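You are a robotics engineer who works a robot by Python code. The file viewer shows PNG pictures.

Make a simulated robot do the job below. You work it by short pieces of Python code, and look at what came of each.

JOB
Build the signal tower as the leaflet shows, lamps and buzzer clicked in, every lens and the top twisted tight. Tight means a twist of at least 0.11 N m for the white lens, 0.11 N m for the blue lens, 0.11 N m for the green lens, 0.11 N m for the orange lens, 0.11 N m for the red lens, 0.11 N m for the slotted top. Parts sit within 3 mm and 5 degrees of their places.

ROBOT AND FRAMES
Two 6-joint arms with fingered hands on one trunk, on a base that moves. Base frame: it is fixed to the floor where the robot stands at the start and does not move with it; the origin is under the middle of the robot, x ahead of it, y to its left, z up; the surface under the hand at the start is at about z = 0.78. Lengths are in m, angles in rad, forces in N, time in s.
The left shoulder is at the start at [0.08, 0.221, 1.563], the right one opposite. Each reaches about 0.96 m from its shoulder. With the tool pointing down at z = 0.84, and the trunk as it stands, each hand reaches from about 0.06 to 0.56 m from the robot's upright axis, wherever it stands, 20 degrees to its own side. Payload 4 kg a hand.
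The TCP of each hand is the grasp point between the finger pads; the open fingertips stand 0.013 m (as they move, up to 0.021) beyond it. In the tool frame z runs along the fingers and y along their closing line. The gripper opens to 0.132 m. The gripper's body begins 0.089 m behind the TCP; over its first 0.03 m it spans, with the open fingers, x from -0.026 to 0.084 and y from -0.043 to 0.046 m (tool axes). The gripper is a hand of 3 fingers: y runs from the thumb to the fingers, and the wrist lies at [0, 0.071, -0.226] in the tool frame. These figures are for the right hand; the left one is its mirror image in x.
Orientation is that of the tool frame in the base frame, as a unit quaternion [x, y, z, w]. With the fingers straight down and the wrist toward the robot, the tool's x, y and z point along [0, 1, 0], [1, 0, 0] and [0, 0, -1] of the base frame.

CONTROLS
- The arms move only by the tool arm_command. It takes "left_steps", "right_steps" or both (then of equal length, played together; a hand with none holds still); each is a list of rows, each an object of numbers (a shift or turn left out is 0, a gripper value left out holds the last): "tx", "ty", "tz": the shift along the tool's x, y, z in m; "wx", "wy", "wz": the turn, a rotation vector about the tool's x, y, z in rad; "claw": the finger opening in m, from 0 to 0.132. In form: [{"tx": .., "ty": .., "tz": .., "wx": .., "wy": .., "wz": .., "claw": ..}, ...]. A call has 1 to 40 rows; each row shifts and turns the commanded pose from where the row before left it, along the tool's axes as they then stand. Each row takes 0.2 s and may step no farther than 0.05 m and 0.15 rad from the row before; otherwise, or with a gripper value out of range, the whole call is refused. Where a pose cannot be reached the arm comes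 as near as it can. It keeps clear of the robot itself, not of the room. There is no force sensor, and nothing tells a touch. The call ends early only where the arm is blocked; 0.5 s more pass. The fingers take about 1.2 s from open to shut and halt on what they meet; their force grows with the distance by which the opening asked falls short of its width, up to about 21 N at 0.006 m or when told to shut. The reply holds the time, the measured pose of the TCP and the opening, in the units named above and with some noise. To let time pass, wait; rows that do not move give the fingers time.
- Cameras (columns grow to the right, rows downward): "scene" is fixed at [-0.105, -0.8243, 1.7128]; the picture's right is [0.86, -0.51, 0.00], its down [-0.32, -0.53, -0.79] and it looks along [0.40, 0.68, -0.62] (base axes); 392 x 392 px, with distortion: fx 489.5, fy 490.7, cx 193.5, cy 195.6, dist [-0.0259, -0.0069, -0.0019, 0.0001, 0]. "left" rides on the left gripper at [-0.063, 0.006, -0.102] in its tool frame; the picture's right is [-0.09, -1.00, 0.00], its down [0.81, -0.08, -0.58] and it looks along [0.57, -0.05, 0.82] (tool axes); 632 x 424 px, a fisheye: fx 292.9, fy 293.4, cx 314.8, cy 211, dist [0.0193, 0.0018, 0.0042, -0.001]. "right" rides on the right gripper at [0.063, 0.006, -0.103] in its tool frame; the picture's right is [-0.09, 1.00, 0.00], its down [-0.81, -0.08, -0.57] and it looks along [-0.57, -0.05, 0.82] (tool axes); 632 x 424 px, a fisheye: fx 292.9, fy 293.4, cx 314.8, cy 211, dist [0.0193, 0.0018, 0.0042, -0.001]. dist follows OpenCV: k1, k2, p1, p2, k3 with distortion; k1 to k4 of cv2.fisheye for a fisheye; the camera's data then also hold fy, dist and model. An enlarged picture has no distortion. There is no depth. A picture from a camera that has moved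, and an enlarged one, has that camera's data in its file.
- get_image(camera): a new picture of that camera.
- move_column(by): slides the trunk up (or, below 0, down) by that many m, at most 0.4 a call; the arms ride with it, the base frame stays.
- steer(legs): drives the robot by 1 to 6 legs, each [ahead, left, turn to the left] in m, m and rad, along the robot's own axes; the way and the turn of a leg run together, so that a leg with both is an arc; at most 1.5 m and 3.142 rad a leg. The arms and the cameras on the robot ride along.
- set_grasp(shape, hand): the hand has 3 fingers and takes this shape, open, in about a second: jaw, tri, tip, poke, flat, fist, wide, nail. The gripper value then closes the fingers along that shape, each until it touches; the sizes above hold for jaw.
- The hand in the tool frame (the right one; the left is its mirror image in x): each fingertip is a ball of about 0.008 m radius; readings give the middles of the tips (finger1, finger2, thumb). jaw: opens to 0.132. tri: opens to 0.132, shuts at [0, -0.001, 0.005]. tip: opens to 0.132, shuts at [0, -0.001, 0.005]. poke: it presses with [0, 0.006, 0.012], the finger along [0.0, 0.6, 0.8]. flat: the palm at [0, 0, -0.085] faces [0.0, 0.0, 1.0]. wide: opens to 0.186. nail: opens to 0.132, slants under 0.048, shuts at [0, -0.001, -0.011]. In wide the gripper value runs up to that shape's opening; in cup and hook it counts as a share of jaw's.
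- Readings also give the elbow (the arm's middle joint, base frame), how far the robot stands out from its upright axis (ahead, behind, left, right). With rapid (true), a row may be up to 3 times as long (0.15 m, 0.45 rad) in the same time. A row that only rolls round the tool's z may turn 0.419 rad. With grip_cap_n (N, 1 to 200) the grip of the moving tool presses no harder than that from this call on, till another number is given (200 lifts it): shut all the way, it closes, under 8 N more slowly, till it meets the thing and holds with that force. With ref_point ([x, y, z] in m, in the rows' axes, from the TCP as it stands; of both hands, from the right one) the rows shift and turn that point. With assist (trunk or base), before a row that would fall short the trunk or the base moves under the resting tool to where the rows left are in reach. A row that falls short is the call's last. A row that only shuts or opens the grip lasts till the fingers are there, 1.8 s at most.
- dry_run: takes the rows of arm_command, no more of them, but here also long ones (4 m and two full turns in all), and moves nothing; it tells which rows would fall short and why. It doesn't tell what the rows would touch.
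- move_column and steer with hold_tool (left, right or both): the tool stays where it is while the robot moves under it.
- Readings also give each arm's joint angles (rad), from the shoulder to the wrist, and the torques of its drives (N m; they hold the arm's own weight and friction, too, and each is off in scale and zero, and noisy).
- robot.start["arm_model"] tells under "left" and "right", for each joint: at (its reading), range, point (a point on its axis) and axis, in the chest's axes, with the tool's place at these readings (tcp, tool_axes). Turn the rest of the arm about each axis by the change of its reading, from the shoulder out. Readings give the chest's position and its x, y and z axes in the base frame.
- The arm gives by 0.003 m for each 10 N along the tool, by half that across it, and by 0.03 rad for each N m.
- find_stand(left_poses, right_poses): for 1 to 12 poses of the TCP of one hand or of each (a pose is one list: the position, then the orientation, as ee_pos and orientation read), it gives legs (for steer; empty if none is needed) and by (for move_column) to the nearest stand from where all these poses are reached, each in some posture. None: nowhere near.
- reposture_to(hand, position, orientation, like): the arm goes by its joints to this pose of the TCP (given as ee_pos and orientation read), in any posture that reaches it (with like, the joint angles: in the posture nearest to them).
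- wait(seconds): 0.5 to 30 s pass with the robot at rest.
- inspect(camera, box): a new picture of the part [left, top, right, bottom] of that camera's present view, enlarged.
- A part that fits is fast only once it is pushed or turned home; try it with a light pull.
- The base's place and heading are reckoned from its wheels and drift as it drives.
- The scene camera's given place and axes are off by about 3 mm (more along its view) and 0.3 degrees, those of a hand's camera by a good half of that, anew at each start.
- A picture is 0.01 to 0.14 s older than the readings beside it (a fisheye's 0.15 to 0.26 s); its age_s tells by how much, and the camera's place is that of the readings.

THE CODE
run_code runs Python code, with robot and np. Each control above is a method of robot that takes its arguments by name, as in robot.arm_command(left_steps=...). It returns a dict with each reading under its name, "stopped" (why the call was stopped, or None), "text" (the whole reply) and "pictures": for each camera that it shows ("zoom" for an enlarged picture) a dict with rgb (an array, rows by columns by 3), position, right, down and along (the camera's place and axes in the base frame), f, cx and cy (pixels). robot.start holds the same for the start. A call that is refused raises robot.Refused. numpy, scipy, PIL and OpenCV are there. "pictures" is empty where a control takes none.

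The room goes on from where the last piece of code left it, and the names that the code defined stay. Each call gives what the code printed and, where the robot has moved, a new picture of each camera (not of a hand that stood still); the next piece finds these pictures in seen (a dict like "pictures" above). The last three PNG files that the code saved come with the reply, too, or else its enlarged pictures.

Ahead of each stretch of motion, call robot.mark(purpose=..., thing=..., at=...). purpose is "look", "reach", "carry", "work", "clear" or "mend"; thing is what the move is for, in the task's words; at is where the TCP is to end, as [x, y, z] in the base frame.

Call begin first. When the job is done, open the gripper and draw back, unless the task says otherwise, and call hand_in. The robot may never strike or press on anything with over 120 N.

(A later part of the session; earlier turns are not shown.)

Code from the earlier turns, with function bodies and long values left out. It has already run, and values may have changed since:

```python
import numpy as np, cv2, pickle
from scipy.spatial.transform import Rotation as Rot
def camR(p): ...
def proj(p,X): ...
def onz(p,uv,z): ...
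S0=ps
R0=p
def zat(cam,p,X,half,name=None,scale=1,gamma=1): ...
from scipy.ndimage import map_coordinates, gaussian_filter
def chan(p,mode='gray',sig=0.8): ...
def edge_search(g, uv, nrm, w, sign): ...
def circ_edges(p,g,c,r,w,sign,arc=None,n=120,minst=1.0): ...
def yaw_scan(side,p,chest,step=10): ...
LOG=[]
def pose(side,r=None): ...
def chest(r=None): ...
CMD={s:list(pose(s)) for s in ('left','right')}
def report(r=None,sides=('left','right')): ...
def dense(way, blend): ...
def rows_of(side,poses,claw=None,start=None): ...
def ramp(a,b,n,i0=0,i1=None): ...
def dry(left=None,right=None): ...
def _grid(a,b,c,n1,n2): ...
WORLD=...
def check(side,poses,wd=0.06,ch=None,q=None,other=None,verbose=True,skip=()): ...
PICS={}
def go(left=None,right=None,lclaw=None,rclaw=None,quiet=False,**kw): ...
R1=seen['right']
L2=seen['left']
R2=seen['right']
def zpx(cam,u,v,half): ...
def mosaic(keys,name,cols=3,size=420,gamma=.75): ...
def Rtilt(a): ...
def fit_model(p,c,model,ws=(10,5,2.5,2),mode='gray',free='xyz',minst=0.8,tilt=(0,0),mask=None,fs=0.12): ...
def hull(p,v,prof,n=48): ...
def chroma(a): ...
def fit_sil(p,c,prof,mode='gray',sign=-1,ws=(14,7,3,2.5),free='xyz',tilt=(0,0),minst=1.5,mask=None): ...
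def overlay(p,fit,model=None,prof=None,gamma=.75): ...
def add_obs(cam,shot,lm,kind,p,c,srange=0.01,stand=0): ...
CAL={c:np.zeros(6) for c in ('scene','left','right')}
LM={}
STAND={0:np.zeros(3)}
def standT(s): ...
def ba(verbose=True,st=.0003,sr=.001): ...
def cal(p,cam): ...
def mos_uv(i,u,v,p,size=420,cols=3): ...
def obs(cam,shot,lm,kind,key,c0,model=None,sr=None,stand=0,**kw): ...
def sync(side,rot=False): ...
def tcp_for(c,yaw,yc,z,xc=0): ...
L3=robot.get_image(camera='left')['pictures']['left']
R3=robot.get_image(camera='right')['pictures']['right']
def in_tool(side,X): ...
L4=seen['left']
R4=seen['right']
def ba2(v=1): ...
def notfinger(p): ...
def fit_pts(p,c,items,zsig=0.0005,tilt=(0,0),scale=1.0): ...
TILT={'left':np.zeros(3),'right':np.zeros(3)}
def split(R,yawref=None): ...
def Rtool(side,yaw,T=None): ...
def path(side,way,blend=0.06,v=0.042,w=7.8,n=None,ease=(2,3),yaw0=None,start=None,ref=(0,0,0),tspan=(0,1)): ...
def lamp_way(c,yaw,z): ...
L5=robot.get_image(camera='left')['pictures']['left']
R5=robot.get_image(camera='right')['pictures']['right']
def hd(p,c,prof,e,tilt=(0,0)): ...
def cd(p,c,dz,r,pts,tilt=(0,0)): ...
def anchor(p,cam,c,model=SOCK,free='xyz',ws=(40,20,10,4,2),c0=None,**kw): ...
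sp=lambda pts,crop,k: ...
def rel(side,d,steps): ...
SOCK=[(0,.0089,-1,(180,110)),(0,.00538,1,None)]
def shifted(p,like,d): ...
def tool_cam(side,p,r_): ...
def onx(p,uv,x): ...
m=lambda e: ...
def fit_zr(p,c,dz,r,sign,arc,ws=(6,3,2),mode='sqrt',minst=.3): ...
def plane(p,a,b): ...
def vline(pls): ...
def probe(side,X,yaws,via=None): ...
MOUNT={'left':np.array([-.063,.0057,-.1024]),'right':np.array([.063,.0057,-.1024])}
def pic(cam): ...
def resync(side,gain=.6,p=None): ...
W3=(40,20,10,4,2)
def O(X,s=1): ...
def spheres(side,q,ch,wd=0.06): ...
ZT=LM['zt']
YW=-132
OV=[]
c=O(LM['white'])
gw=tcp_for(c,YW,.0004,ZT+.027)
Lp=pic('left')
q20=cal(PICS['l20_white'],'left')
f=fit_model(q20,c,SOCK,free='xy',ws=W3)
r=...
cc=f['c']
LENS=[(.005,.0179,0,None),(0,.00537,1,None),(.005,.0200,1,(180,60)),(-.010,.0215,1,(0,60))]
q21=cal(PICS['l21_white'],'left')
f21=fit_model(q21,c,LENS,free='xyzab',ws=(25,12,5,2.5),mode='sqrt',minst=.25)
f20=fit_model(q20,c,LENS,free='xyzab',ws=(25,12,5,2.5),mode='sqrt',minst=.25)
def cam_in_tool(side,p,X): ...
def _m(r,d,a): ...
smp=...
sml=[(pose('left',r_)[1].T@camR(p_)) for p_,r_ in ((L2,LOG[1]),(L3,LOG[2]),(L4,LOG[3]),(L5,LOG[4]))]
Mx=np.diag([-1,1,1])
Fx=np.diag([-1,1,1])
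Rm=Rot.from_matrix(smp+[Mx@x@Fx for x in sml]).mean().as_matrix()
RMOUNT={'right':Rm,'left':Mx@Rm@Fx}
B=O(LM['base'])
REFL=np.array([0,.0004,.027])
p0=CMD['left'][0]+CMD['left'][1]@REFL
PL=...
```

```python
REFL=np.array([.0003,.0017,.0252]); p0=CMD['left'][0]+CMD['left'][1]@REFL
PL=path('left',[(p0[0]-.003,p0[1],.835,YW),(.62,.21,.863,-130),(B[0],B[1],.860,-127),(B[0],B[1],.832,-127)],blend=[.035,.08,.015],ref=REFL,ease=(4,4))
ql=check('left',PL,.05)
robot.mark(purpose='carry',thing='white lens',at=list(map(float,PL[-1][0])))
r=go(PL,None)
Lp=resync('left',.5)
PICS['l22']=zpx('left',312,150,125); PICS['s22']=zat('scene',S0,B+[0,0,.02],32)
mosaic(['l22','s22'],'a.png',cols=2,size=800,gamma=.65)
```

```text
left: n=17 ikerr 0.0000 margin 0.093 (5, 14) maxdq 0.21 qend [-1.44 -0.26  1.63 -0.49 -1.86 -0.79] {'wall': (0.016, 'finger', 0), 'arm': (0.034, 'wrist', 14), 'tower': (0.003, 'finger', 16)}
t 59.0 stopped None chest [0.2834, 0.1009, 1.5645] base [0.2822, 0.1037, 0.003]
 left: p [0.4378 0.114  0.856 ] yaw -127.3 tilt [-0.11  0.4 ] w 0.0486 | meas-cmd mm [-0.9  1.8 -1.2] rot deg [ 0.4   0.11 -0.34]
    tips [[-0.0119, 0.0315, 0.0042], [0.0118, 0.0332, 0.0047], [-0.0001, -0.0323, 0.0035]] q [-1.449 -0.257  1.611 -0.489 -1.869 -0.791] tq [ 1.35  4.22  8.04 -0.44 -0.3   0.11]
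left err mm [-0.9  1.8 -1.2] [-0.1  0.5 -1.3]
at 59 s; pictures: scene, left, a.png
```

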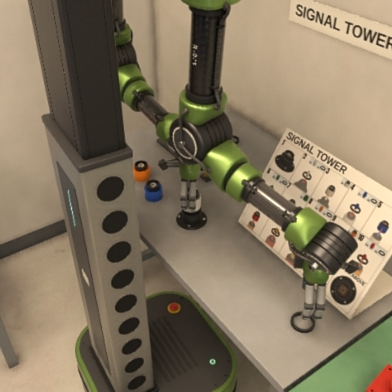

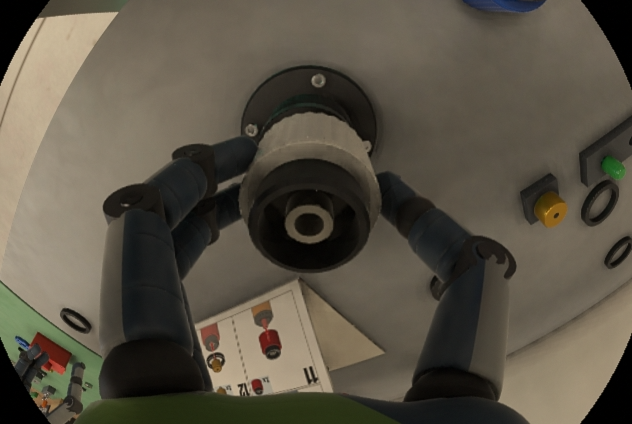

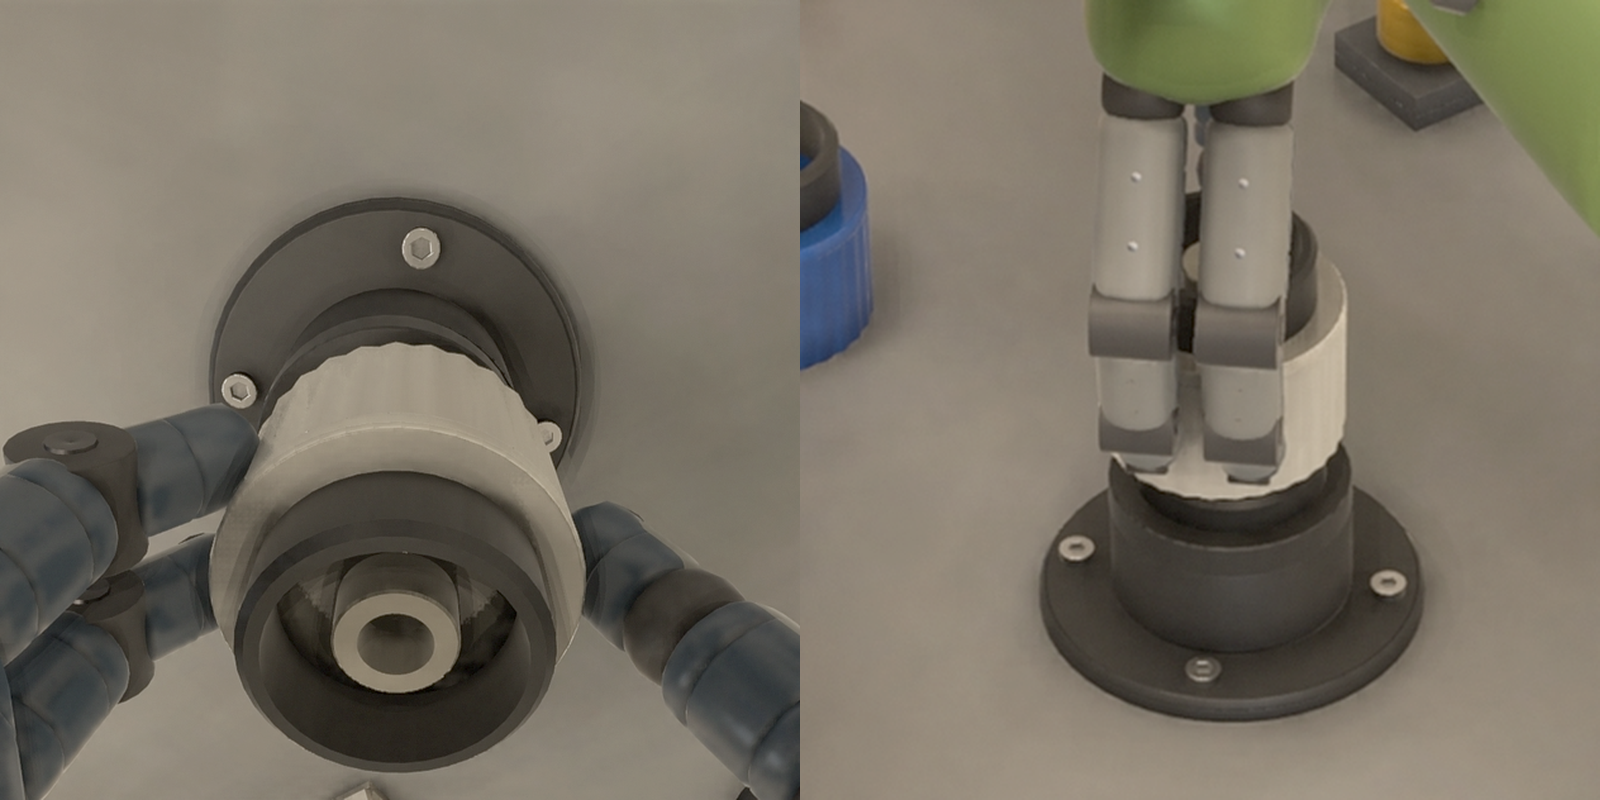

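```python
q22=cal(PICS['l22'],'left'); c0=CMD['left'][0]+CMD['left'][1]@REFL+[0,0,.046]
fl=fit_model(q22,c0,LENS,free='xyzab',ws=(25,12,5,2.5),mode='sqrt',minst=.25); print('lens',(fl['c']-B)*1000,np.degrees(fl['tilt']),fl['q'],fl['n'],fl['inl'],cam_in_tool('left',q22,fl['c']))
FL=[(-.0395,.0449,1,(0,95))]
for fr_ in ('xy','xyz'):
    fb=fit_model(q22,B,FL,free=fr_,ws=(15,8,4,2),mode='sqrt',minst=.4); print('base',fr_,(fb['c']-B)*1000,fb['q'],fb['n'],fb['inl'])
# scene camera in the odometry frame
def cals(p):
    q=cal(p,'scene'); Rs,ts=standT(STAND[1]); q['position']=Rs@q['position']+ts
    for k in ('right','down','along'): q[k]=Rs@q[k]
    return q
qs=cals(PICS['s22'])
fs=fit_model(qs,B,[(-.0395,.0449,1,(0,80))],free='xy',ws=(6,3,2)); print('scene base',(fs['c']-B)*1000,fs['q'],fs['inl'])
LB_=[(-.046,.0275,-1,(10,60))]
fs2=fit_model(qs,fl['c'],LB_,free='xy',ws=(6,3,2),minst=3); print('scene lens bottom',(fs2['c']-B)*1000,fs2['q'],fs2['inl'])
g=chan(qs); 
def side_edges(q,c,zs,r,side,sign,w=6):
    d=np.array(c[:2])-q['position'][:2]; d/=np.linalg.norm(d); n=np.array([d[1],-d[0]])*side
    X=np.array([[c[0]+n[0]*r,c[1]+n[1]*r,z] for z in zs]); uv=proj(q,X); N=proj(q,X+np.r_[n,0]*.001)-uv; k=np.linalg.norm(N,axis=1); N/=k[:,None]
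    e,st,ok=edge_search(chan(q),uv,N,w,sign); return np.median((((e-uv)*N).sum(1)/k)[ok])*side,n*side
print('right silhouettes: lens',side_edges(qs,B,np.linspace(.84,.86,10),.0279,1,-1),'ring',side_edges(qs,B,np.linspace(.812,.816,6),.0279,1,1),'ring left',side_edges(qs,B,np.linspace(.812,.816,6),.0279,-1,1))
mosaic([overlay(q22,fb,FL),overlay(qs,fs2,LB_)],'a.png',cols=2,size=700,gamma=.65)
```

```text
lens [-0.1815  0.139  57.5141] [-0.2483 -1.0172] 0.04452651391190221 295 0.9966101694915255 [ 0.0008  0.0024 -0.0207]
base xy [ 0.724  -1.0654  0.    ] 0.05504645412210407 57 0.9298245614035088
base xyz [ 0.786  -1.4311 -2.3034] 0.10252211214347232 68 0.8676470588235294
scene base [-0.3029 -0.5163  0.    ] 0.0007506221379079137 1.0
scene lens bottom [-1.4239  1.1429 57.5141] 0.15116068925112927 0.975
right silhouettes: lens (np.float64(-1.7318155327867755), array([ 0.8609, -0.5087])) ring (np.float64(-0.35189813599791697), array([ 0.8609, -0.5087])) ring left (np.float64(-0.23467676136544768), array([ 0.8609, -0.5087]))
at 59 s; pictures: a.png
```

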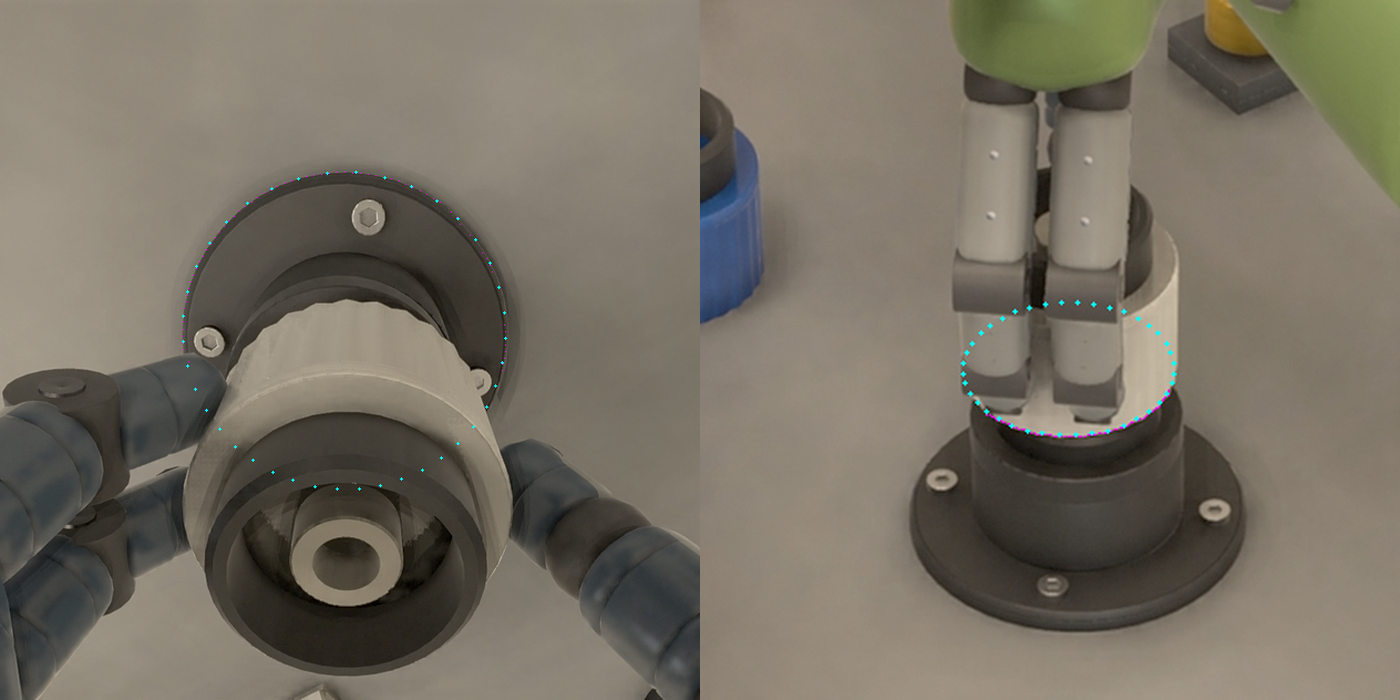

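```python
def relrot(side,ref,d,steps,lean=(0,0),lsteps=None):
    p,R=CMD[side]; c=p+R@ref; out=[]
    for i,s in enumerate(steps):
        k=s[0] if lsteps is None else lsteps[i]
        Ri=Rtilt(np.radians(lean)*k)@R; out.append((c+np.array(d)*np.array(s)-Ri@ref,Ri))
    return out
PL=relrot('left',REFL,[.0009,-.0018,-.0115],[(.7,.7,.15),(1,1,.4),(1,1,.65),(1,1,.85),(1,1,1)],lean=(.25,.9))
robot.mark(purpose='carry',thing='white lens: onto the base\'s neck',at=list(map(float,PL[-1][0])))
r=go(PL,None)
def lens_height(key,c,mask=None,arc=(10,60),sign=-1,mode='gray',ref=None):
    q=cals(PICS[key]); q['position']=q['position']-SOFF
    f=fit_model(q,c,[(-.046,.0275,sign,arc)],free='z',ws=(14,6,3,2),minst=2,mode=mode); return f,q
SOFF=fs['c']-B
PICS['s23']=zat('scene',S0,B+[0,0,.02],32); PICS['l23']=zpx('left',312,150,125)
f,q=lens_height('s23',B+[0,0,.047]); print('lens bottom above its seat, mm',(f['c'][2]-.046-(B[2]-.002))*1000,f['q'],f['inl'])
mosaic(['l23',overlay(q,f,LB_)],'a.png',cols=2,size=800,gamma=.65)
```

```text
t 60.4 stopped None chest [0.2836, 0.1009, 1.5645] base [0.2822, 0.1037, 0.003]
 left: p [0.4384 0.1122 0.8454] yaw -127.5 tilt [-0.08 -0.58] w 0.0486 | meas-cmd mm [-1.1  0.8  0.4] rot deg [ 0.32 -0.18 -0.45]
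    tips [[-0.0119, 0.0315, 0.0042], [0.0118, 0.0332, 0.0047], [-0.0001, -0.0323, 0.0035]] q [-1.443 -0.253  1.578 -0.48  -1.824 -0.773] tq [ 0.83  3.94  7.88 -0.19 -0.22 -0.03]
lens bottom above its seat, mm 2.4820531054595696 0.15581673892172548 0.9375
at 60 s; pictures: scene, left, a.png
```

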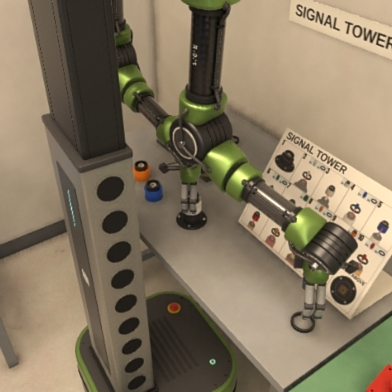

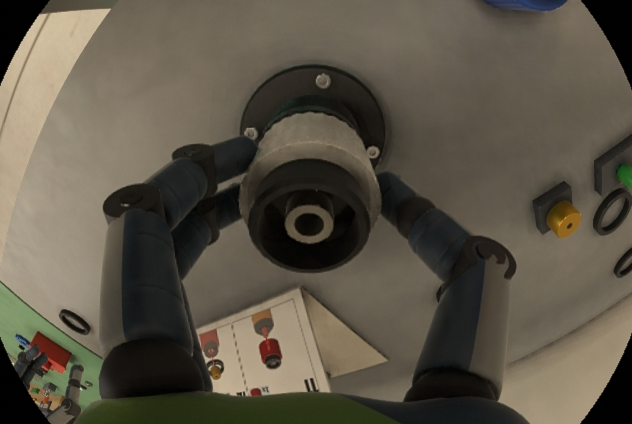

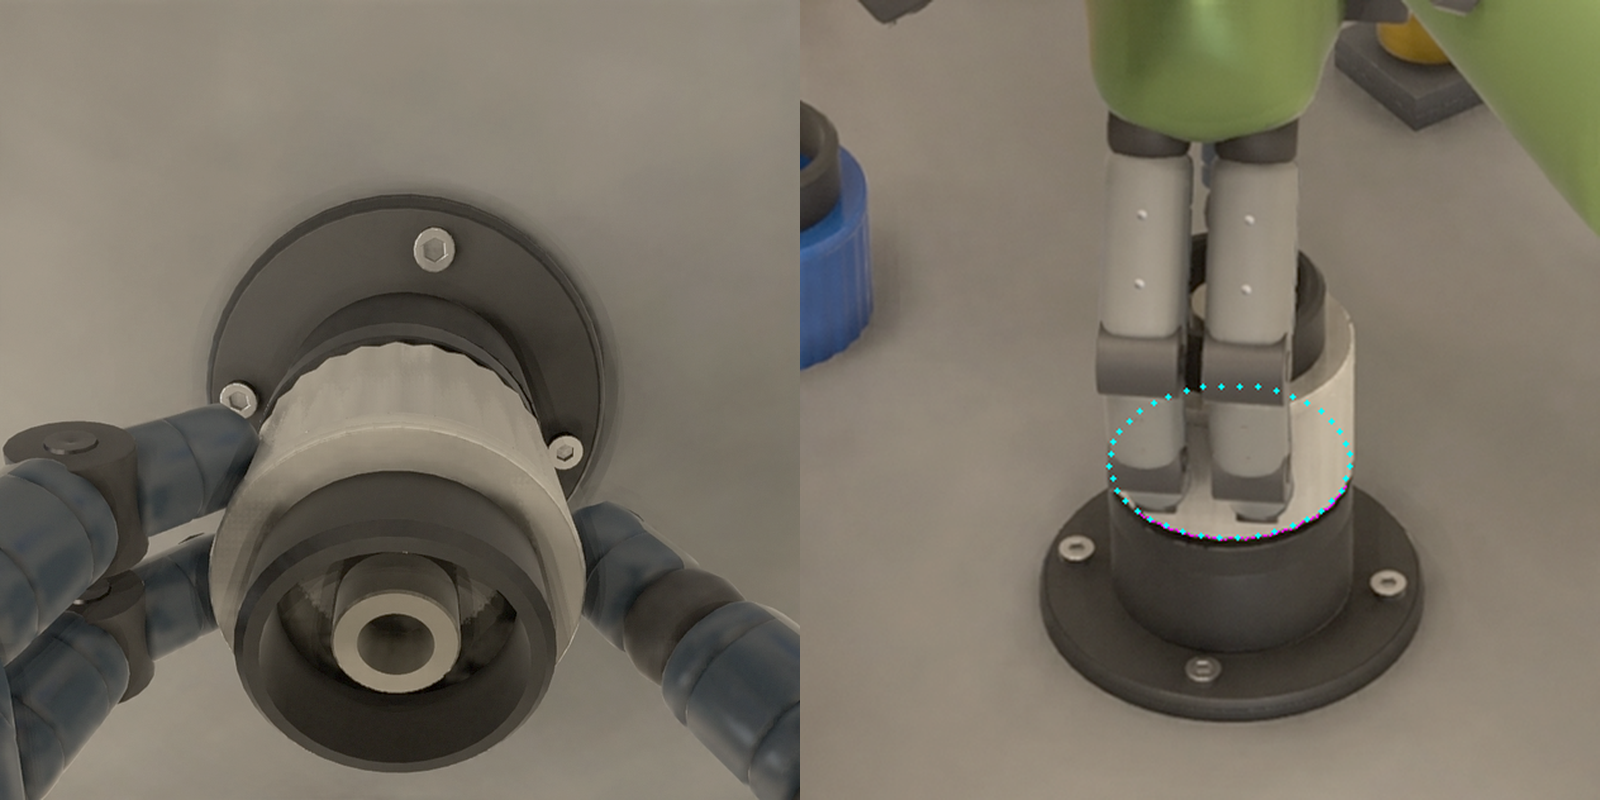

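```python
def twist(side,ref,deg,dz=0.,w=8.2,ease=(1.5,2),dzspan=1.0,c=None):
    p,R=CMD[side]; c=p+R@ref if c is None else np.array(c)
    def prof(N):
        k=np.arange(N)+.5; return np.minimum(1,np.minimum(k/ease[0],(N-k)/ease[1]))
    N=1
    while prof(N).sum()<abs(deg)/w: N+=1
    u=np.cumsum(prof(N)); u/=u[-1]; out=[]
    for k in u:
        Q=Rot.from_rotvec([0,0,np.radians(deg*k)]).as_matrix(); out.append((c+Q@(p-c)+[0,0,dz*min(1,k/dzspan)],Q@R))
    return out
def rib_profile(q,c,tilt=(0,0),zs=(-.042,-.038,-.034),half=50,r=.0277):
    g=chan(q,'gray',.6); d=q['position'][:2]-c[:2]; a0=np.arctan2(d[1],d[0]); t=np.radians(np.arange(-half,half,.25)); v=0
    for z in zs:
        X=np.stack([r*np.cos(t+a0),r*np.sin(t+a0),np.full(len(t),z)],1)@Rtilt(tilt).T+c; uv=proj(q,X); v=v+map_coordinates(g,[uv[:,1],uv[:,0]],order=1)
    return t,v/len(zs),a0
def rib_edge(q,c,tilt=(0,0),half=45,mode='gray',sign=-1):
    g=chan(q,mode); e=circ_edges(q,g,[c[0],c[1],c[2]-.046],.0277,9,sign,(0,half),n=360,minst=.3); X=onz(q,e,c[2]-.046)-c
    d=q['position'][:2]-c[:2]; a0=np.arctan2(d[1],d[0]); t=(np.arctan2(X[:,1],X[:,0])-a0+np.pi)%(2*np.pi)-np.pi; return t,np.hypot(X[:,0],X[:,1])*1000,a0
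def phase(t,v,n):
    A=np.stack([np.cos(n*t),np.sin(n*t)]+[t**k for k in range(5)],1); x=np.linalg.lstsq(A,v,rcond=None)[0]; return np.degrees(np.arctan2(x[1],x[0]))/n,np.hypot(x[0],x[1])
t,v,a0=rib_edge(q20,f20['c']); print([(n,np.round(phase(t,v,n),3)) for n in (24,28,30,32,36,40)])
def lens_state(key,cam,c0,**kw):
    q=cal(PICS[key],cam); f=fit_model(q,c0,LENS,free='xyzab',ws=(25,12,5,2.5),mode='sqrt',minst=.25)
    t,v,a0=rib_edge(q,f['c']-Rtilt(f['tilt'])@[0,0,.046]+[0,0,.046],**kw); return q,f,t,v,a0
c0=CMD['left'][0]+CMD['left'][1]@REFL+[0,0,.046]
PICS['l23z']=zpx('left',312,185,85); s23=lens_state('l23z','left',c0)
PL=twist('left',REFL,-50,dz=-.003,dzspan=.5); ql=check('left',PL,.05)
robot.mark(purpose='work',thing='white lens: twist it on',at=list(map(float,PL[-1][0])))
r=go(PL,None)
PICS['s24']=zat('scene',S0,B+[0,0,.02],32); PICS['l24z']=zpx('left',312,185,85); s24=lens_state('l24z','left',c0)
f,q=lens_height('s24',B+[0,0,.046]); print('lens bottom above its seat, mm',(f['c'][2]-.046-(B[2]-.002))*1000,f['q'],f['inl'])
for s in (s23,s24): print([(n,np.round(phase(s[2],s[3],n),2)) for n in (30,32,36)],cam_in_tool('left',s[0],s[1]['c']),np.degrees(s[1]['tilt']))
mosaic(['l23z','l24z','s23','s24'],'a.png',cols=2,size=640,gamma=.65)
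```

```text
[(24, array([-4.596,  0.053])), (28, array([2.05 , 0.142])), (30, array([2.02 , 0.225])), (32, array([2.043, 0.147])), (36, array([-3.53 ,  0.056])), (40, array([1.822, 0.035]))]
left: n=8 ikerr 0.0000 margin 0.216 (5, 0) maxdq 0.10 qend [-1.51 -0.38  1.66 -0.7  -1.34 -1.38] {'arm': (0.055, 'wrist', 0), 'tower': (-0.005, 'finger', 6)}
t 62.5 stopped None chest [0.2837, 0.1013, 1.5645] base [0.2823, 0.1037, 0.003]
 left: p [0.4405 0.1127 0.8426] yaw -177.2 tilt [-0.81 -0.18] w 0.0486 | meas-cmd mm [-0.1  2.7  0.6] rot deg [ 0.2  -0.05 -0.25]
    tips [[-0.0123, 0.031, 0.005], [0.0118, 0.0332, 0.0047], [0.0006, -0.0326, 0.003]] q [-1.522 -0.382  1.672 -0.703 -1.356 -1.386] tq [-0.29  1.87  7.33  0.41  0.24  0.23]
lens bottom above its seat, mm 1.7001536901180003 0.15362810959459844 0.9875
[(30, array([3.77, 0.26])), (32, array([3.32, 0.15])), (36, array([-2.49,  0.06]))] [ 0.0008  0.0023 -0.0208] [-0.0663  0.124 ]
[(30, array([4.09, 0.23])), (32, array([3.72, 0.14])), (36, array([-1.63,  0.05]))] [ 0.0007  0.0023 -0.0213] [ 0.1018 -0.1755]
at 63 s; pictures: scene, left, a.png
```

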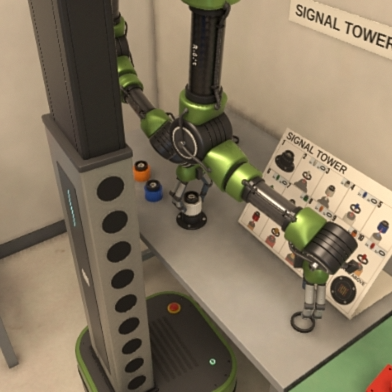

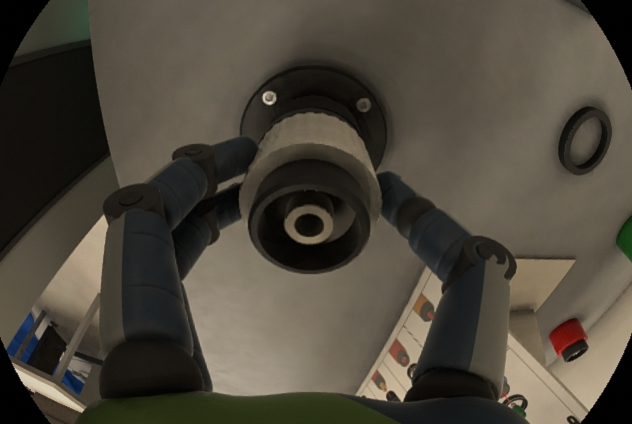

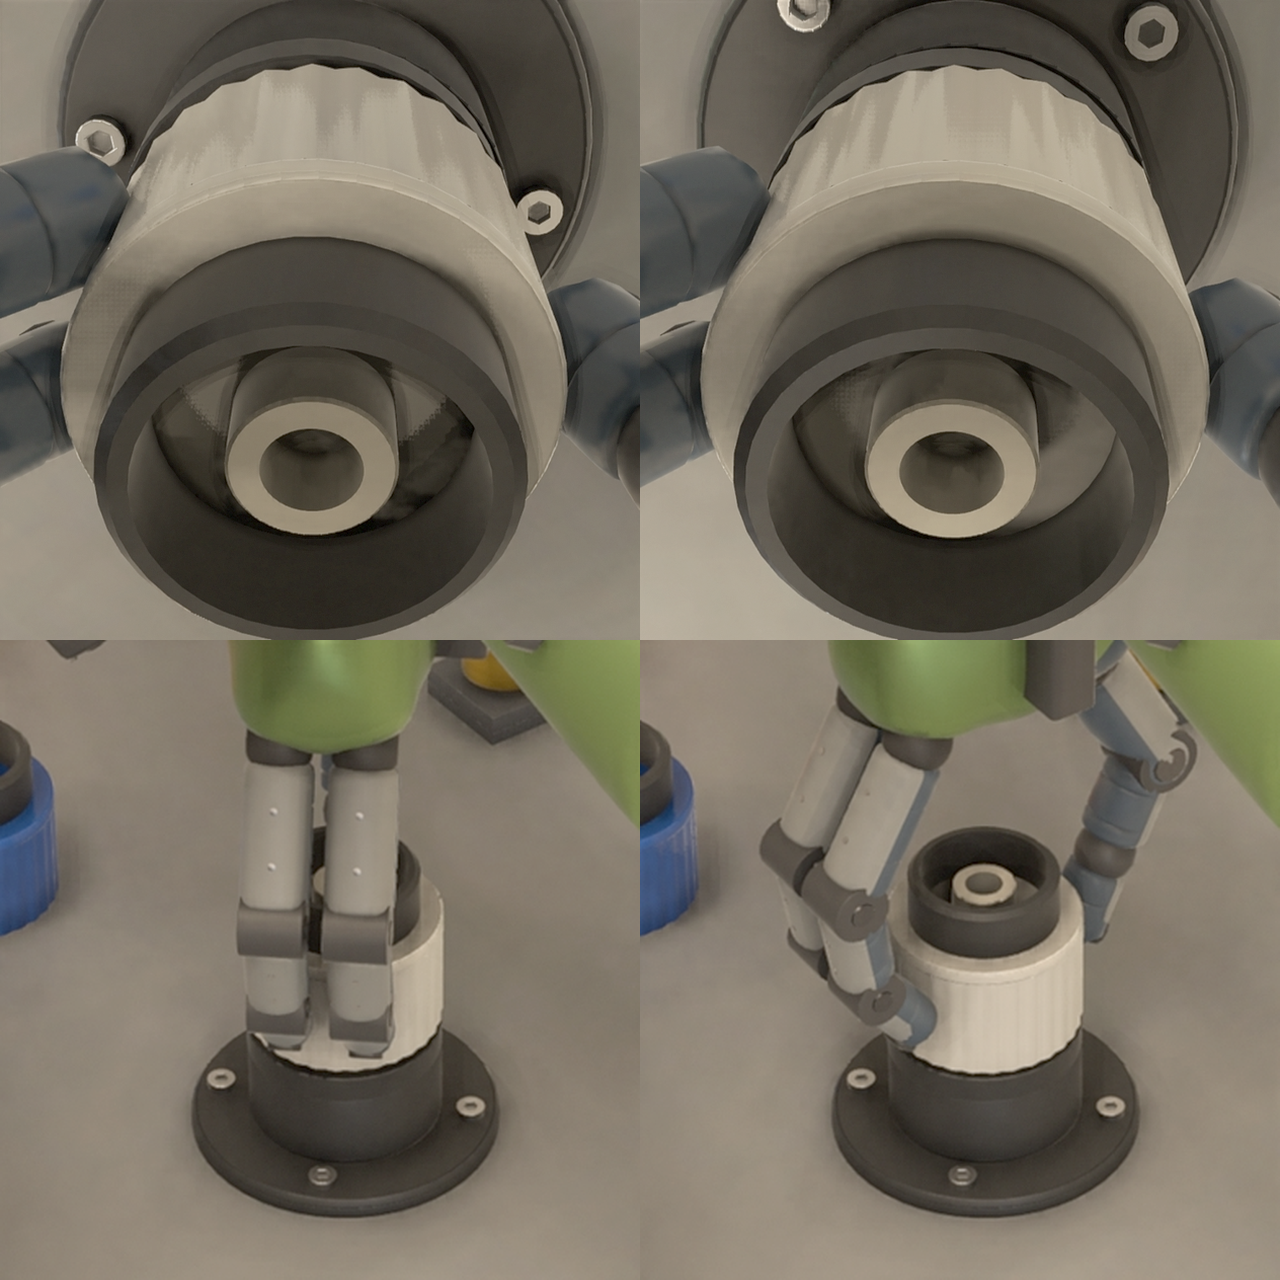

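```python
def status(tag,side,zc,zoomargs=(312,185,85),mode='gray',sign=-1,smode='gray',ssign=-1):
    PICS['s'+tag]=zat('scene',S0,np.r_[B[:2],zc-.025],32); PICS['h'+tag]=zpx(side,*zoomargs)
    s=lens_state('h'+tag,side,np.r_[B[:2],zc],mode=mode,sign=sign)
    ph,amp=phase(s[2],s[3],30)
    q=cals(PICS['s'+tag]); q['position']=q['position']-SOFF
    f=fit_model(q,np.r_[B[:2],zc],[(-.046,.0275,ssign,(10,60))],free='z',ws=(10,5,3,2),minst=1.5,mode=smode)
    f2=fit_model(q,np.r_[B[:2],zc],SOCK,free='xz',ws=(5,3,2))
    print(tag,'rib phase in hand %.2f (amp %.2f), in the room %.2f'%(ph,amp,(ph+np.degrees(s[4]))%12),'| in tool',(cam_in_tool(side,s[0],s[1]['c'])*1000).round(1),'tilt',np.degrees(s[1]['tilt']).round(1),
          '| bottom over seat %.2f (inl %.2f)'%((f['c'][2]-zc)*1000,f['inl']) if f else '', '| socket',((f2['c']-np.r_[B[:2],zc])*1000).round(2) if f2 else None,round(f2['inl'],2) if f2 else None)
    return s
ZC=B[2]+.044
status('24b','left',ZC)
PL=twist('left',REFL,-55,dz=-.0005); ql=check('left',PL,.05)
robot.mark(purpose='work',thing='white lens: twist it on',at=list(map(float,PL[-1][0])))
r=go(PL,None); status('25','left',ZC); print([l for l in r['text'].split('\n') if 'allow' in l])
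mosaic(['h25','s25'],'a.png',cols=2,size=700,gamma=.65)
```

```text
24b rib phase in hand 4.11 (amp 0.23), in the room 3.53 | in tool [  0.7   2.3 -21.3] tilt [ 0.1 -0.2] | bottom over seat 1.70 (inl 0.99) | socket [0.11 0.   2.05] 0.98
left: n=9 ikerr 0.0000 margin 0.358 (1, 0) maxdq 0.19 qend [-1.33 -0.5   1.73 -0.44 -0.64 -2.44] {'tower': (-0.005, 'finger', 8)}
t 65.1 stopped None chest [0.2843, 0.1023, 1.5627] base [0.2822, 0.1037, 0.003]
 left: p [0.4419 0.1096 0.8431] yaw 127.6 tilt [-0.55  0.54] w 0.0486 | meas-cmd mm [1.7 1.5 1.6] rot deg [ 0.06 -0.25 -0.44]
    tips [[-0.0123, 0.031, 0.005], [0.0118, 0.0332, 0.0047], [-0.0003, -0.0333, 0.0042]] q [-1.342 -0.504  1.742 -0.452 -0.649 -2.431] tq [ 0.02 -1.07  8.56  0.8   0.77  0.66]
25 rib phase in hand 3.84 (amp 0.23), in the room 8.34 | in tool [  0.1   2.2 -21.5] tilt [0.1 0.1] | bottom over seat 0.84 (inl 0.95) | socket [0.11 0.   1.15] 0.99
["left joints allow a turn about the tool's z of: [0.175, -2.443]"]
at 65 s; pictures: scene, left, a.png
```

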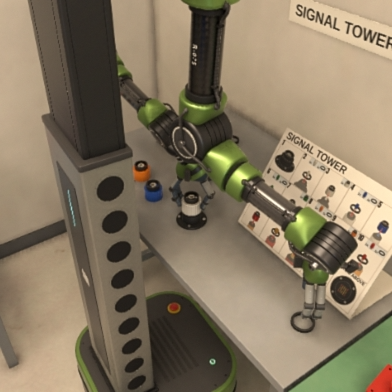

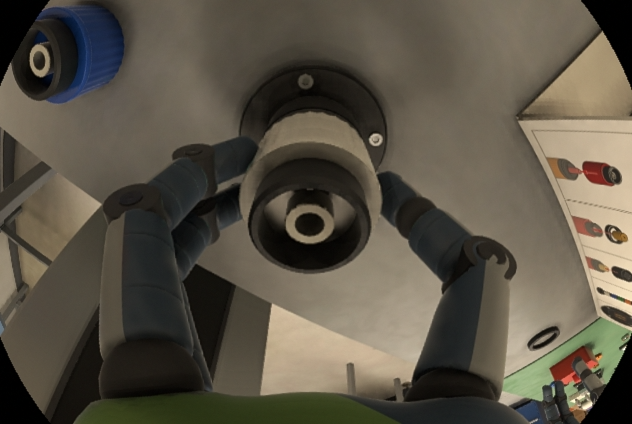

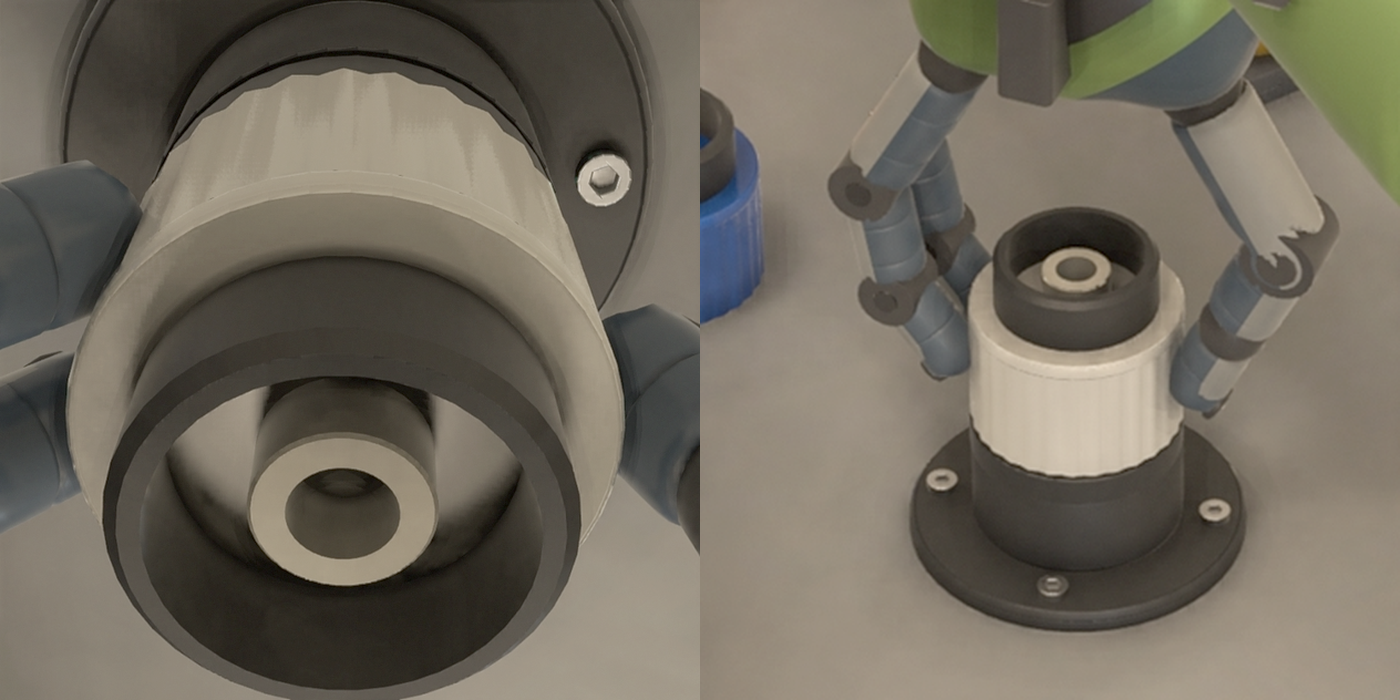

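```python
AX=CMD['left'][0]+CMD['left'][1]@REFL; print(AX)
P0=CMD['left']; PL=[(P0[0]+[.0005,.001,.0012],P0[1])]
keep=CMD['left']; CMD['left']=list(PL[0]); PL+=twist('left',REFL,95); CMD['left']=keep
robot.mark(purpose='work',thing='white lens: wind the hand back for a second stroke',at=list(map(float,PL[-1][0])))
r=go(PL,None,lclaw=[.066]+[None]*(len(PL)-1)); s=status('26','left',ZC+.001); resync('left',0)
mosaic(['h26','s26'],'a.png',cols=2,size=700,gamma=.65)
```

```text
[0.4386 0.1095 0.8164]
t 68.7 stopped None chest [0.2837, 0.1014, 1.564] base [0.2822, 0.1037, 0.003]
 left: p [0.4386 0.113  0.8417] yaw -137.2 tilt [-0.58 -0.75] w 0.0656 | meas-cmd mm [-1.7  0.8 -1. ] rot deg [ 0.09  0.17 -0.18]
    tips [[-0.0118, 0.0405, 0.0052], [0.0125, 0.0409, 0.0052], [0.0004, -0.0422, 0.0042]] q [-1.464 -0.278  1.592 -0.538 -1.738 -0.899] tq [ 0.45  4.04  8.08 -0.41 -0.29  0.24]
26 rib phase in hand -6.00 (amp 0.24), in the room 8.61 | in tool [  1.3   3.2 -21.5] tilt [ 0.2 -0.3] | bottom over seat -0.22 (inl 0.86) | socket [ 0.27  0.   -0.22] 0.77
left err mm [-1.7  0.8 -1. ] [-0.1  0.4 -0.2]
at 69 s; pictures: scene, left, a.png
```

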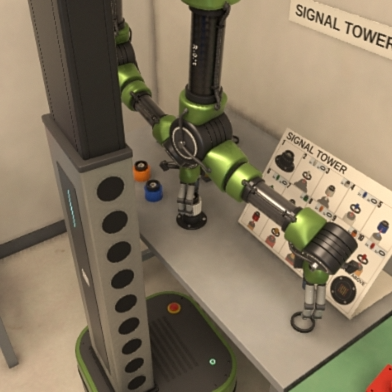

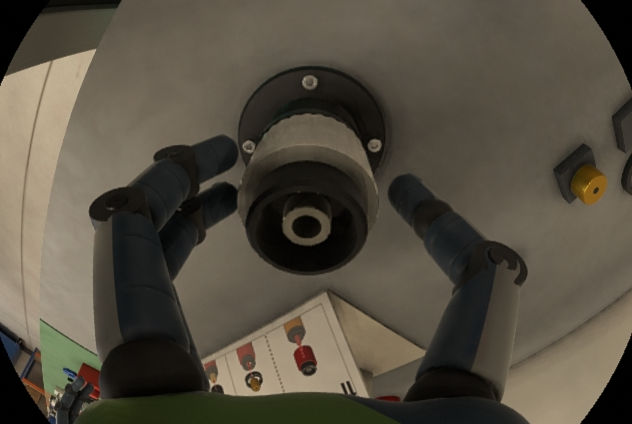

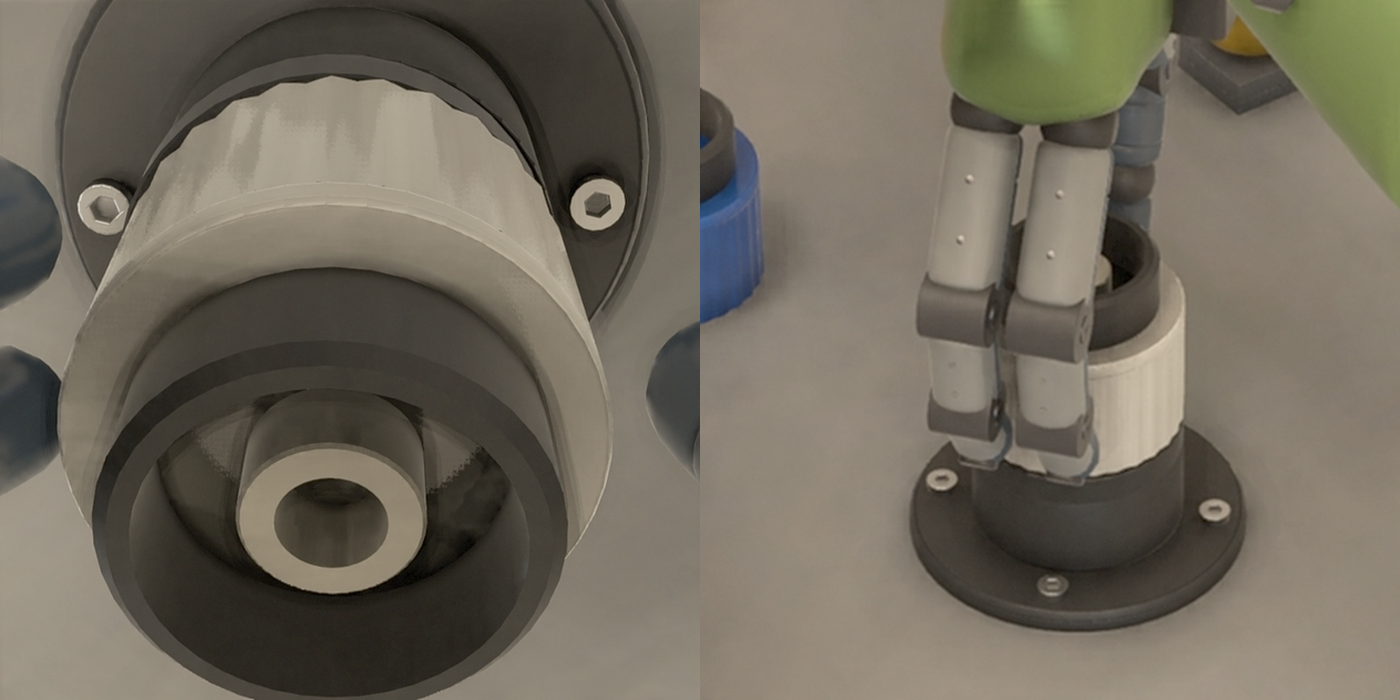

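```python
def axis_in_tool(side,s,dz=-.026):
    q,f=s[0],s[1]; return cam_in_tool(side,q,f['c']+[0,0,dz])
a=axis_in_tool('left',s); print('axis at finger level',a)
NAT=np.array([.0005,.0016,a[2]])
p,R=CMD['left']; PL=[(p+R@(a-NAT),R)]*2
keep=CMD['left']; CMD['left']=list(PL[0]); PL+=twist('left',NAT,-70,dz=-.001); CMD['left']=keep
robot.mark(purpose='work',thing='white lens: twist it tight',at=list(map(float,PL[-1][0])))
r=go(PL,None,lclaw=[.058,0.0]+[None]*(len(PL)-2),grip_cap_n=12); s=status('27','left',ZC)
mosaic(['h27','s27'],'a.png',cols=2,size=700,gamma=.65)
```

```text
axis at finger level [0.0013 0.0028 0.0045]
t 72.5 stopped None chest [0.2835, 0.1013, 1.564] base [0.2822, 0.1036, 0.003]
 left: p [0.44   0.1102 0.8404] yaw 153.6 tilt [-0.79  0.19] w 0.0486 | meas-cmd mm [-0.9  1.2 -1.4] rot deg [ 0.1  -0.14  0.6 ]
    tips [[-0.012, 0.0322, 0.0051], [0.0121, 0.0321, 0.0053], [-0.0001, -0.0329, 0.0036]] q [-1.475 -0.454  1.71  -0.702 -0.981 -1.801] tq [ 0.98 -3.47  7.97 -0.93 -0.1  -0.91]
27 rib phase in hand -2.77 (amp 0.24), in the room 3.70 | in tool [ -1.5   2.2 -22.1] tilt [-0.1 -0.2] | bottom over seat 0.07 (inl 0.86) | socket [0.1  0.   0.29] 0.98
at 73 s; pictures: scene, left, a.png
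```

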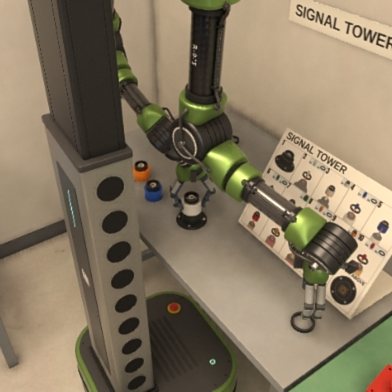

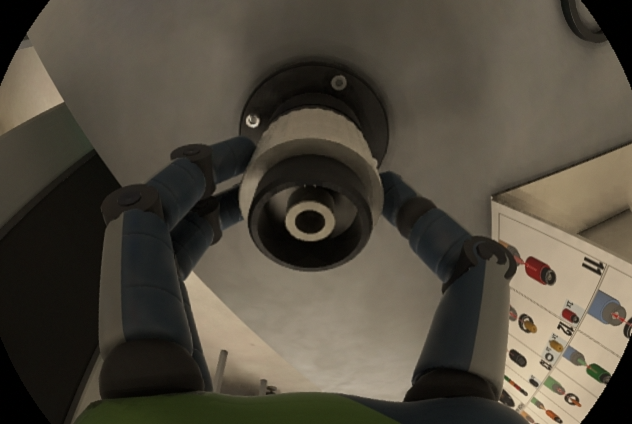

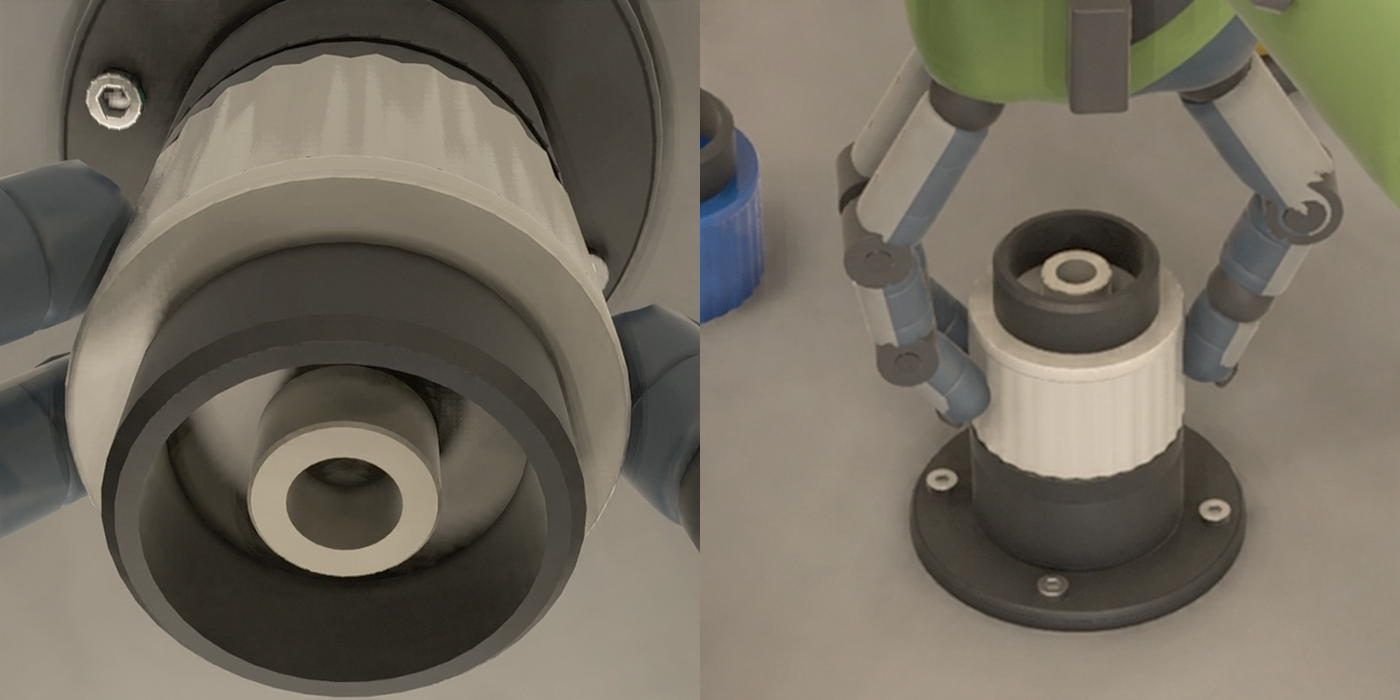

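```python
for k in ('orange','blue','green','red'): WORLD['cyl'][k]=tuple(O(LM[k])[:2])+(ZT+.051,.028)
for k in ('lg','lr','lo','lb'): WORLD['cyl'][k]=tuple(O(LM[k])[:2])+(LM[k][2]+.021,.008)
WORLD['cyl'].pop('lw',None); WORLD['cyl']['buz']=(.590,.262,.809,.014)
WORLD['tower']=[B[0],B[1],B[2]+.044+.005]
ch=chest()[0]
for k in ('lb','lo','lr','lg'):
    for z in (.815,.87): print(k,z,yaw_scan('left',np.r_[O(LM[k])[:2],z],ch)[:2])
for n_ in range(1,6):
    for side in ('left','right'): print('tower',n_,side,yaw_scan(side,[B[0],B[1],B[2]+.044*n_+.045],ch)[:2])
for k in ('blue','orange','green','r1','r2','r3','r4'):
    for side in ('left','right'): print(k,side,yaw_scan(side,np.r_[O(LM[k])[:2],.805],ch)[:2])
TILT['left']=np.array([np.radians(-5.5),0,0]); REFP=np.array([-.0005,.002,.0216])
c=O(LM['lb']); p0=CMD['left'][0]+CMD['left'][1]@REFP
PL=[tuple(CMD['left'])]+path('left',[(p0[0],p0[1],.885,-200),(.53,.33,.885,-110),(c[0],c[1],.865,-35),(c[0],c[1],c[2]+.04,-30)],blend=[.03,.12,.03],ref=REFP,w=8.2,tspan=(.2,.9))
ql=check('left',PL,.05); dry(PL,None)
```

```text
lb 0.815 (np.float64(43.80275362281396), '.###################################.')
lb 0.87 (np.float64(43.80275362281396), '.#############.........#############.')
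lo 0.815 (np.float64(36.32770516501742), '.###################################.')
lo 0.87 (np.float64(36.32770516501742), '.#############.........#############.')
lr 0.815 (np.float64(27.418566390738942), '.###################################.')
lr 0.87 (np.float64(27.418566390738942), '.#############.........#############.')
lg 0.815 (np.float64(5.731020785882414), '.###################################.')
lg 0.87 (np.float64(5.731020785882414), '.#############.........#############.')
tower 1 left (np.float64(-69.27456207834871), '.############...........############.')
tower 1 right (np.float64(71.4205662992882), '.############...........############.')
tower 2 left (np.float64(-69.27456207834871), '.##########...............##########.')
tower 2 right (np.float64(71.4205662992882), '.##########...............##########.')
tower 3 left (np.float64(-69.27456207834871), '.#########.................#########.')
tower 3 right (np.float64(71.4205662992882), '.#########.................#########.')
tower 4 left (np.float64(-69.27456207834871), '.########...................########.')
tower 4 right (np.float64(71.4205662992882), '.########...................########.')
tower 5 left (np.float64(-69.27456207834871), '.#######.....................#######.')
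tower 5 right (np.float64(71.4205662992882), '.#######.....................#######.')
blue left (np.float64(-56.549994482235), '.........###########################.')
blue right (np.float64(84.83536060323281), '.###################################.')
orange left (np.float64(49.92807917134053), '##############################......#')
orange right (np.float64(84.2604817129283), '.#######                     #######.')
green left (np.float64(-26.36905812925473), '.######                       ######.')
green right (np.float64(24.842403864208308), '.######                       ######.')
r1 left (np.float64(27.849153653633074), '.###################################.')
r1 right (np.float64(64.18747561938052), '                                     ')
r2 left (np.float64(5.777661403228282), '.###################################.')
r2 right (np.float64(58.48567374101943), '.##                               ##.')
r3 left (np.float64(12.116937409504139), '.#############         #############.')
r3 right (np.float64(51.38887048310363), '                                     ')
r4 left (np.float64(-29.484572563473304), '.###################################.')
r4 right (np.float64(44.491391074477285), '.###################################.')
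left: n=26 ikerr 0.0000 margin 0.345 (5, 23) maxdq 0.15 qend [ 0.63 -0.16  1.53 -0.54 -1.64 -1.11] {'lo': (0.032, 'finger', 25), 'lb': (0.033, 'finger', 25), 'tower': (-0.005, 'finger', 1)}
dry: every row is in reach
left fingertips at the last pose, as now bent (base frame): [[0.589, 0.498, 0.852], [0.601, 0.519, 0.852], [0.539, 0.541, 0.846]]
at 73 s; pictures: scene
```

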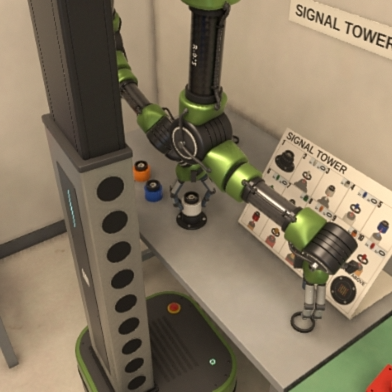

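```python
print(np.array([p for p,R in PL])[:8])
robot.mark(purpose='reach',thing='blue lamp',at=[float(c[0]),float(c[1]),.814])
n=len(PL); r=go(PL,None,lclaw=[.068]+[None]*7+ramp(.068,.036,n-8,0,8))
Lp=resync('left',.5)
PICS['l28_lb']=zat('left',Lp,c+[0,0,.01],45); PICS['l28_lo']=zat('left',Lp,O(LM['lo'])+[0,0,.01],45); PICS['s28']=zat('scene',S0,B+[0,0,.02],32)
obs('left',28,'lb','lamp','l28_lb',c,mode=chroma,ws=(30,15,7,3),stand=1); obs('left',28,'lo','lamp','l28_lo',O(LM['lo']),mode=chroma,ws=(30,15,7,3),stand=1)
q=cals(PICS['s28']); q['position']=q['position']-SOFF; f=fit_model(q,np.r_[B[:2],ZC],SOCK,free='xz',ws=(5,3,2)); print('white socket',(f['c']-B)*1000)
ba2(0); print(O(LM['lb']),c)
mosaic(OV+['s28'],'a.png',cols=3,size=500,gamma=.65); OV=[]
```

```text
[[0.4409 0.109  0.8418]
 [0.4409 0.109  0.8521]
 [0.441  0.1092 0.8831]
 [0.4462 0.1218 0.9065]
 [0.4545 0.1418 0.9066]
 [0.4628 0.1619 0.9066]
 [0.471  0.1819 0.9066]
 [0.4792 0.2019 0.9066]]
t 79.0 stopped None chest [0.2829, 0.1029, 1.5633] base [0.2822, 0.1037, 0.003]
 left: p [0.5669 0.525  0.8546] yaw -30.0 tilt [ 4.88 -2.73] w 0.0358 | meas-cmd mm [0.  1.8 0.9] rot deg [ 0.01 -0.13 -0.04]
    tips [[-0.0114, 0.0248, 0.0051], [0.0119, 0.026, 0.0037], [-0.0008, -0.0273, 0.0037]] q [ 0.634 -0.169  1.552 -0.543 -1.639 -1.121] tq [ 0.76  6.84  8.1  -0.51 -0.14  0.13]
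left err mm [0.  1.8 0.9] [0.9 1.5 1.1]
l28_lb lb [0.5722 0.519  0.7908] q 0.614 n 147 inl 0.81
l28_lo lo [0.5747 0.4745 0.7943] q 0.423 n 155 inl 1.00
white socket [ 0.0754  0.     44.3739]
[0.5717 0.5197 0.7926] [0.5701 0.5207 0.7924]
at 79 s; pictures: scene, left, a.png
```

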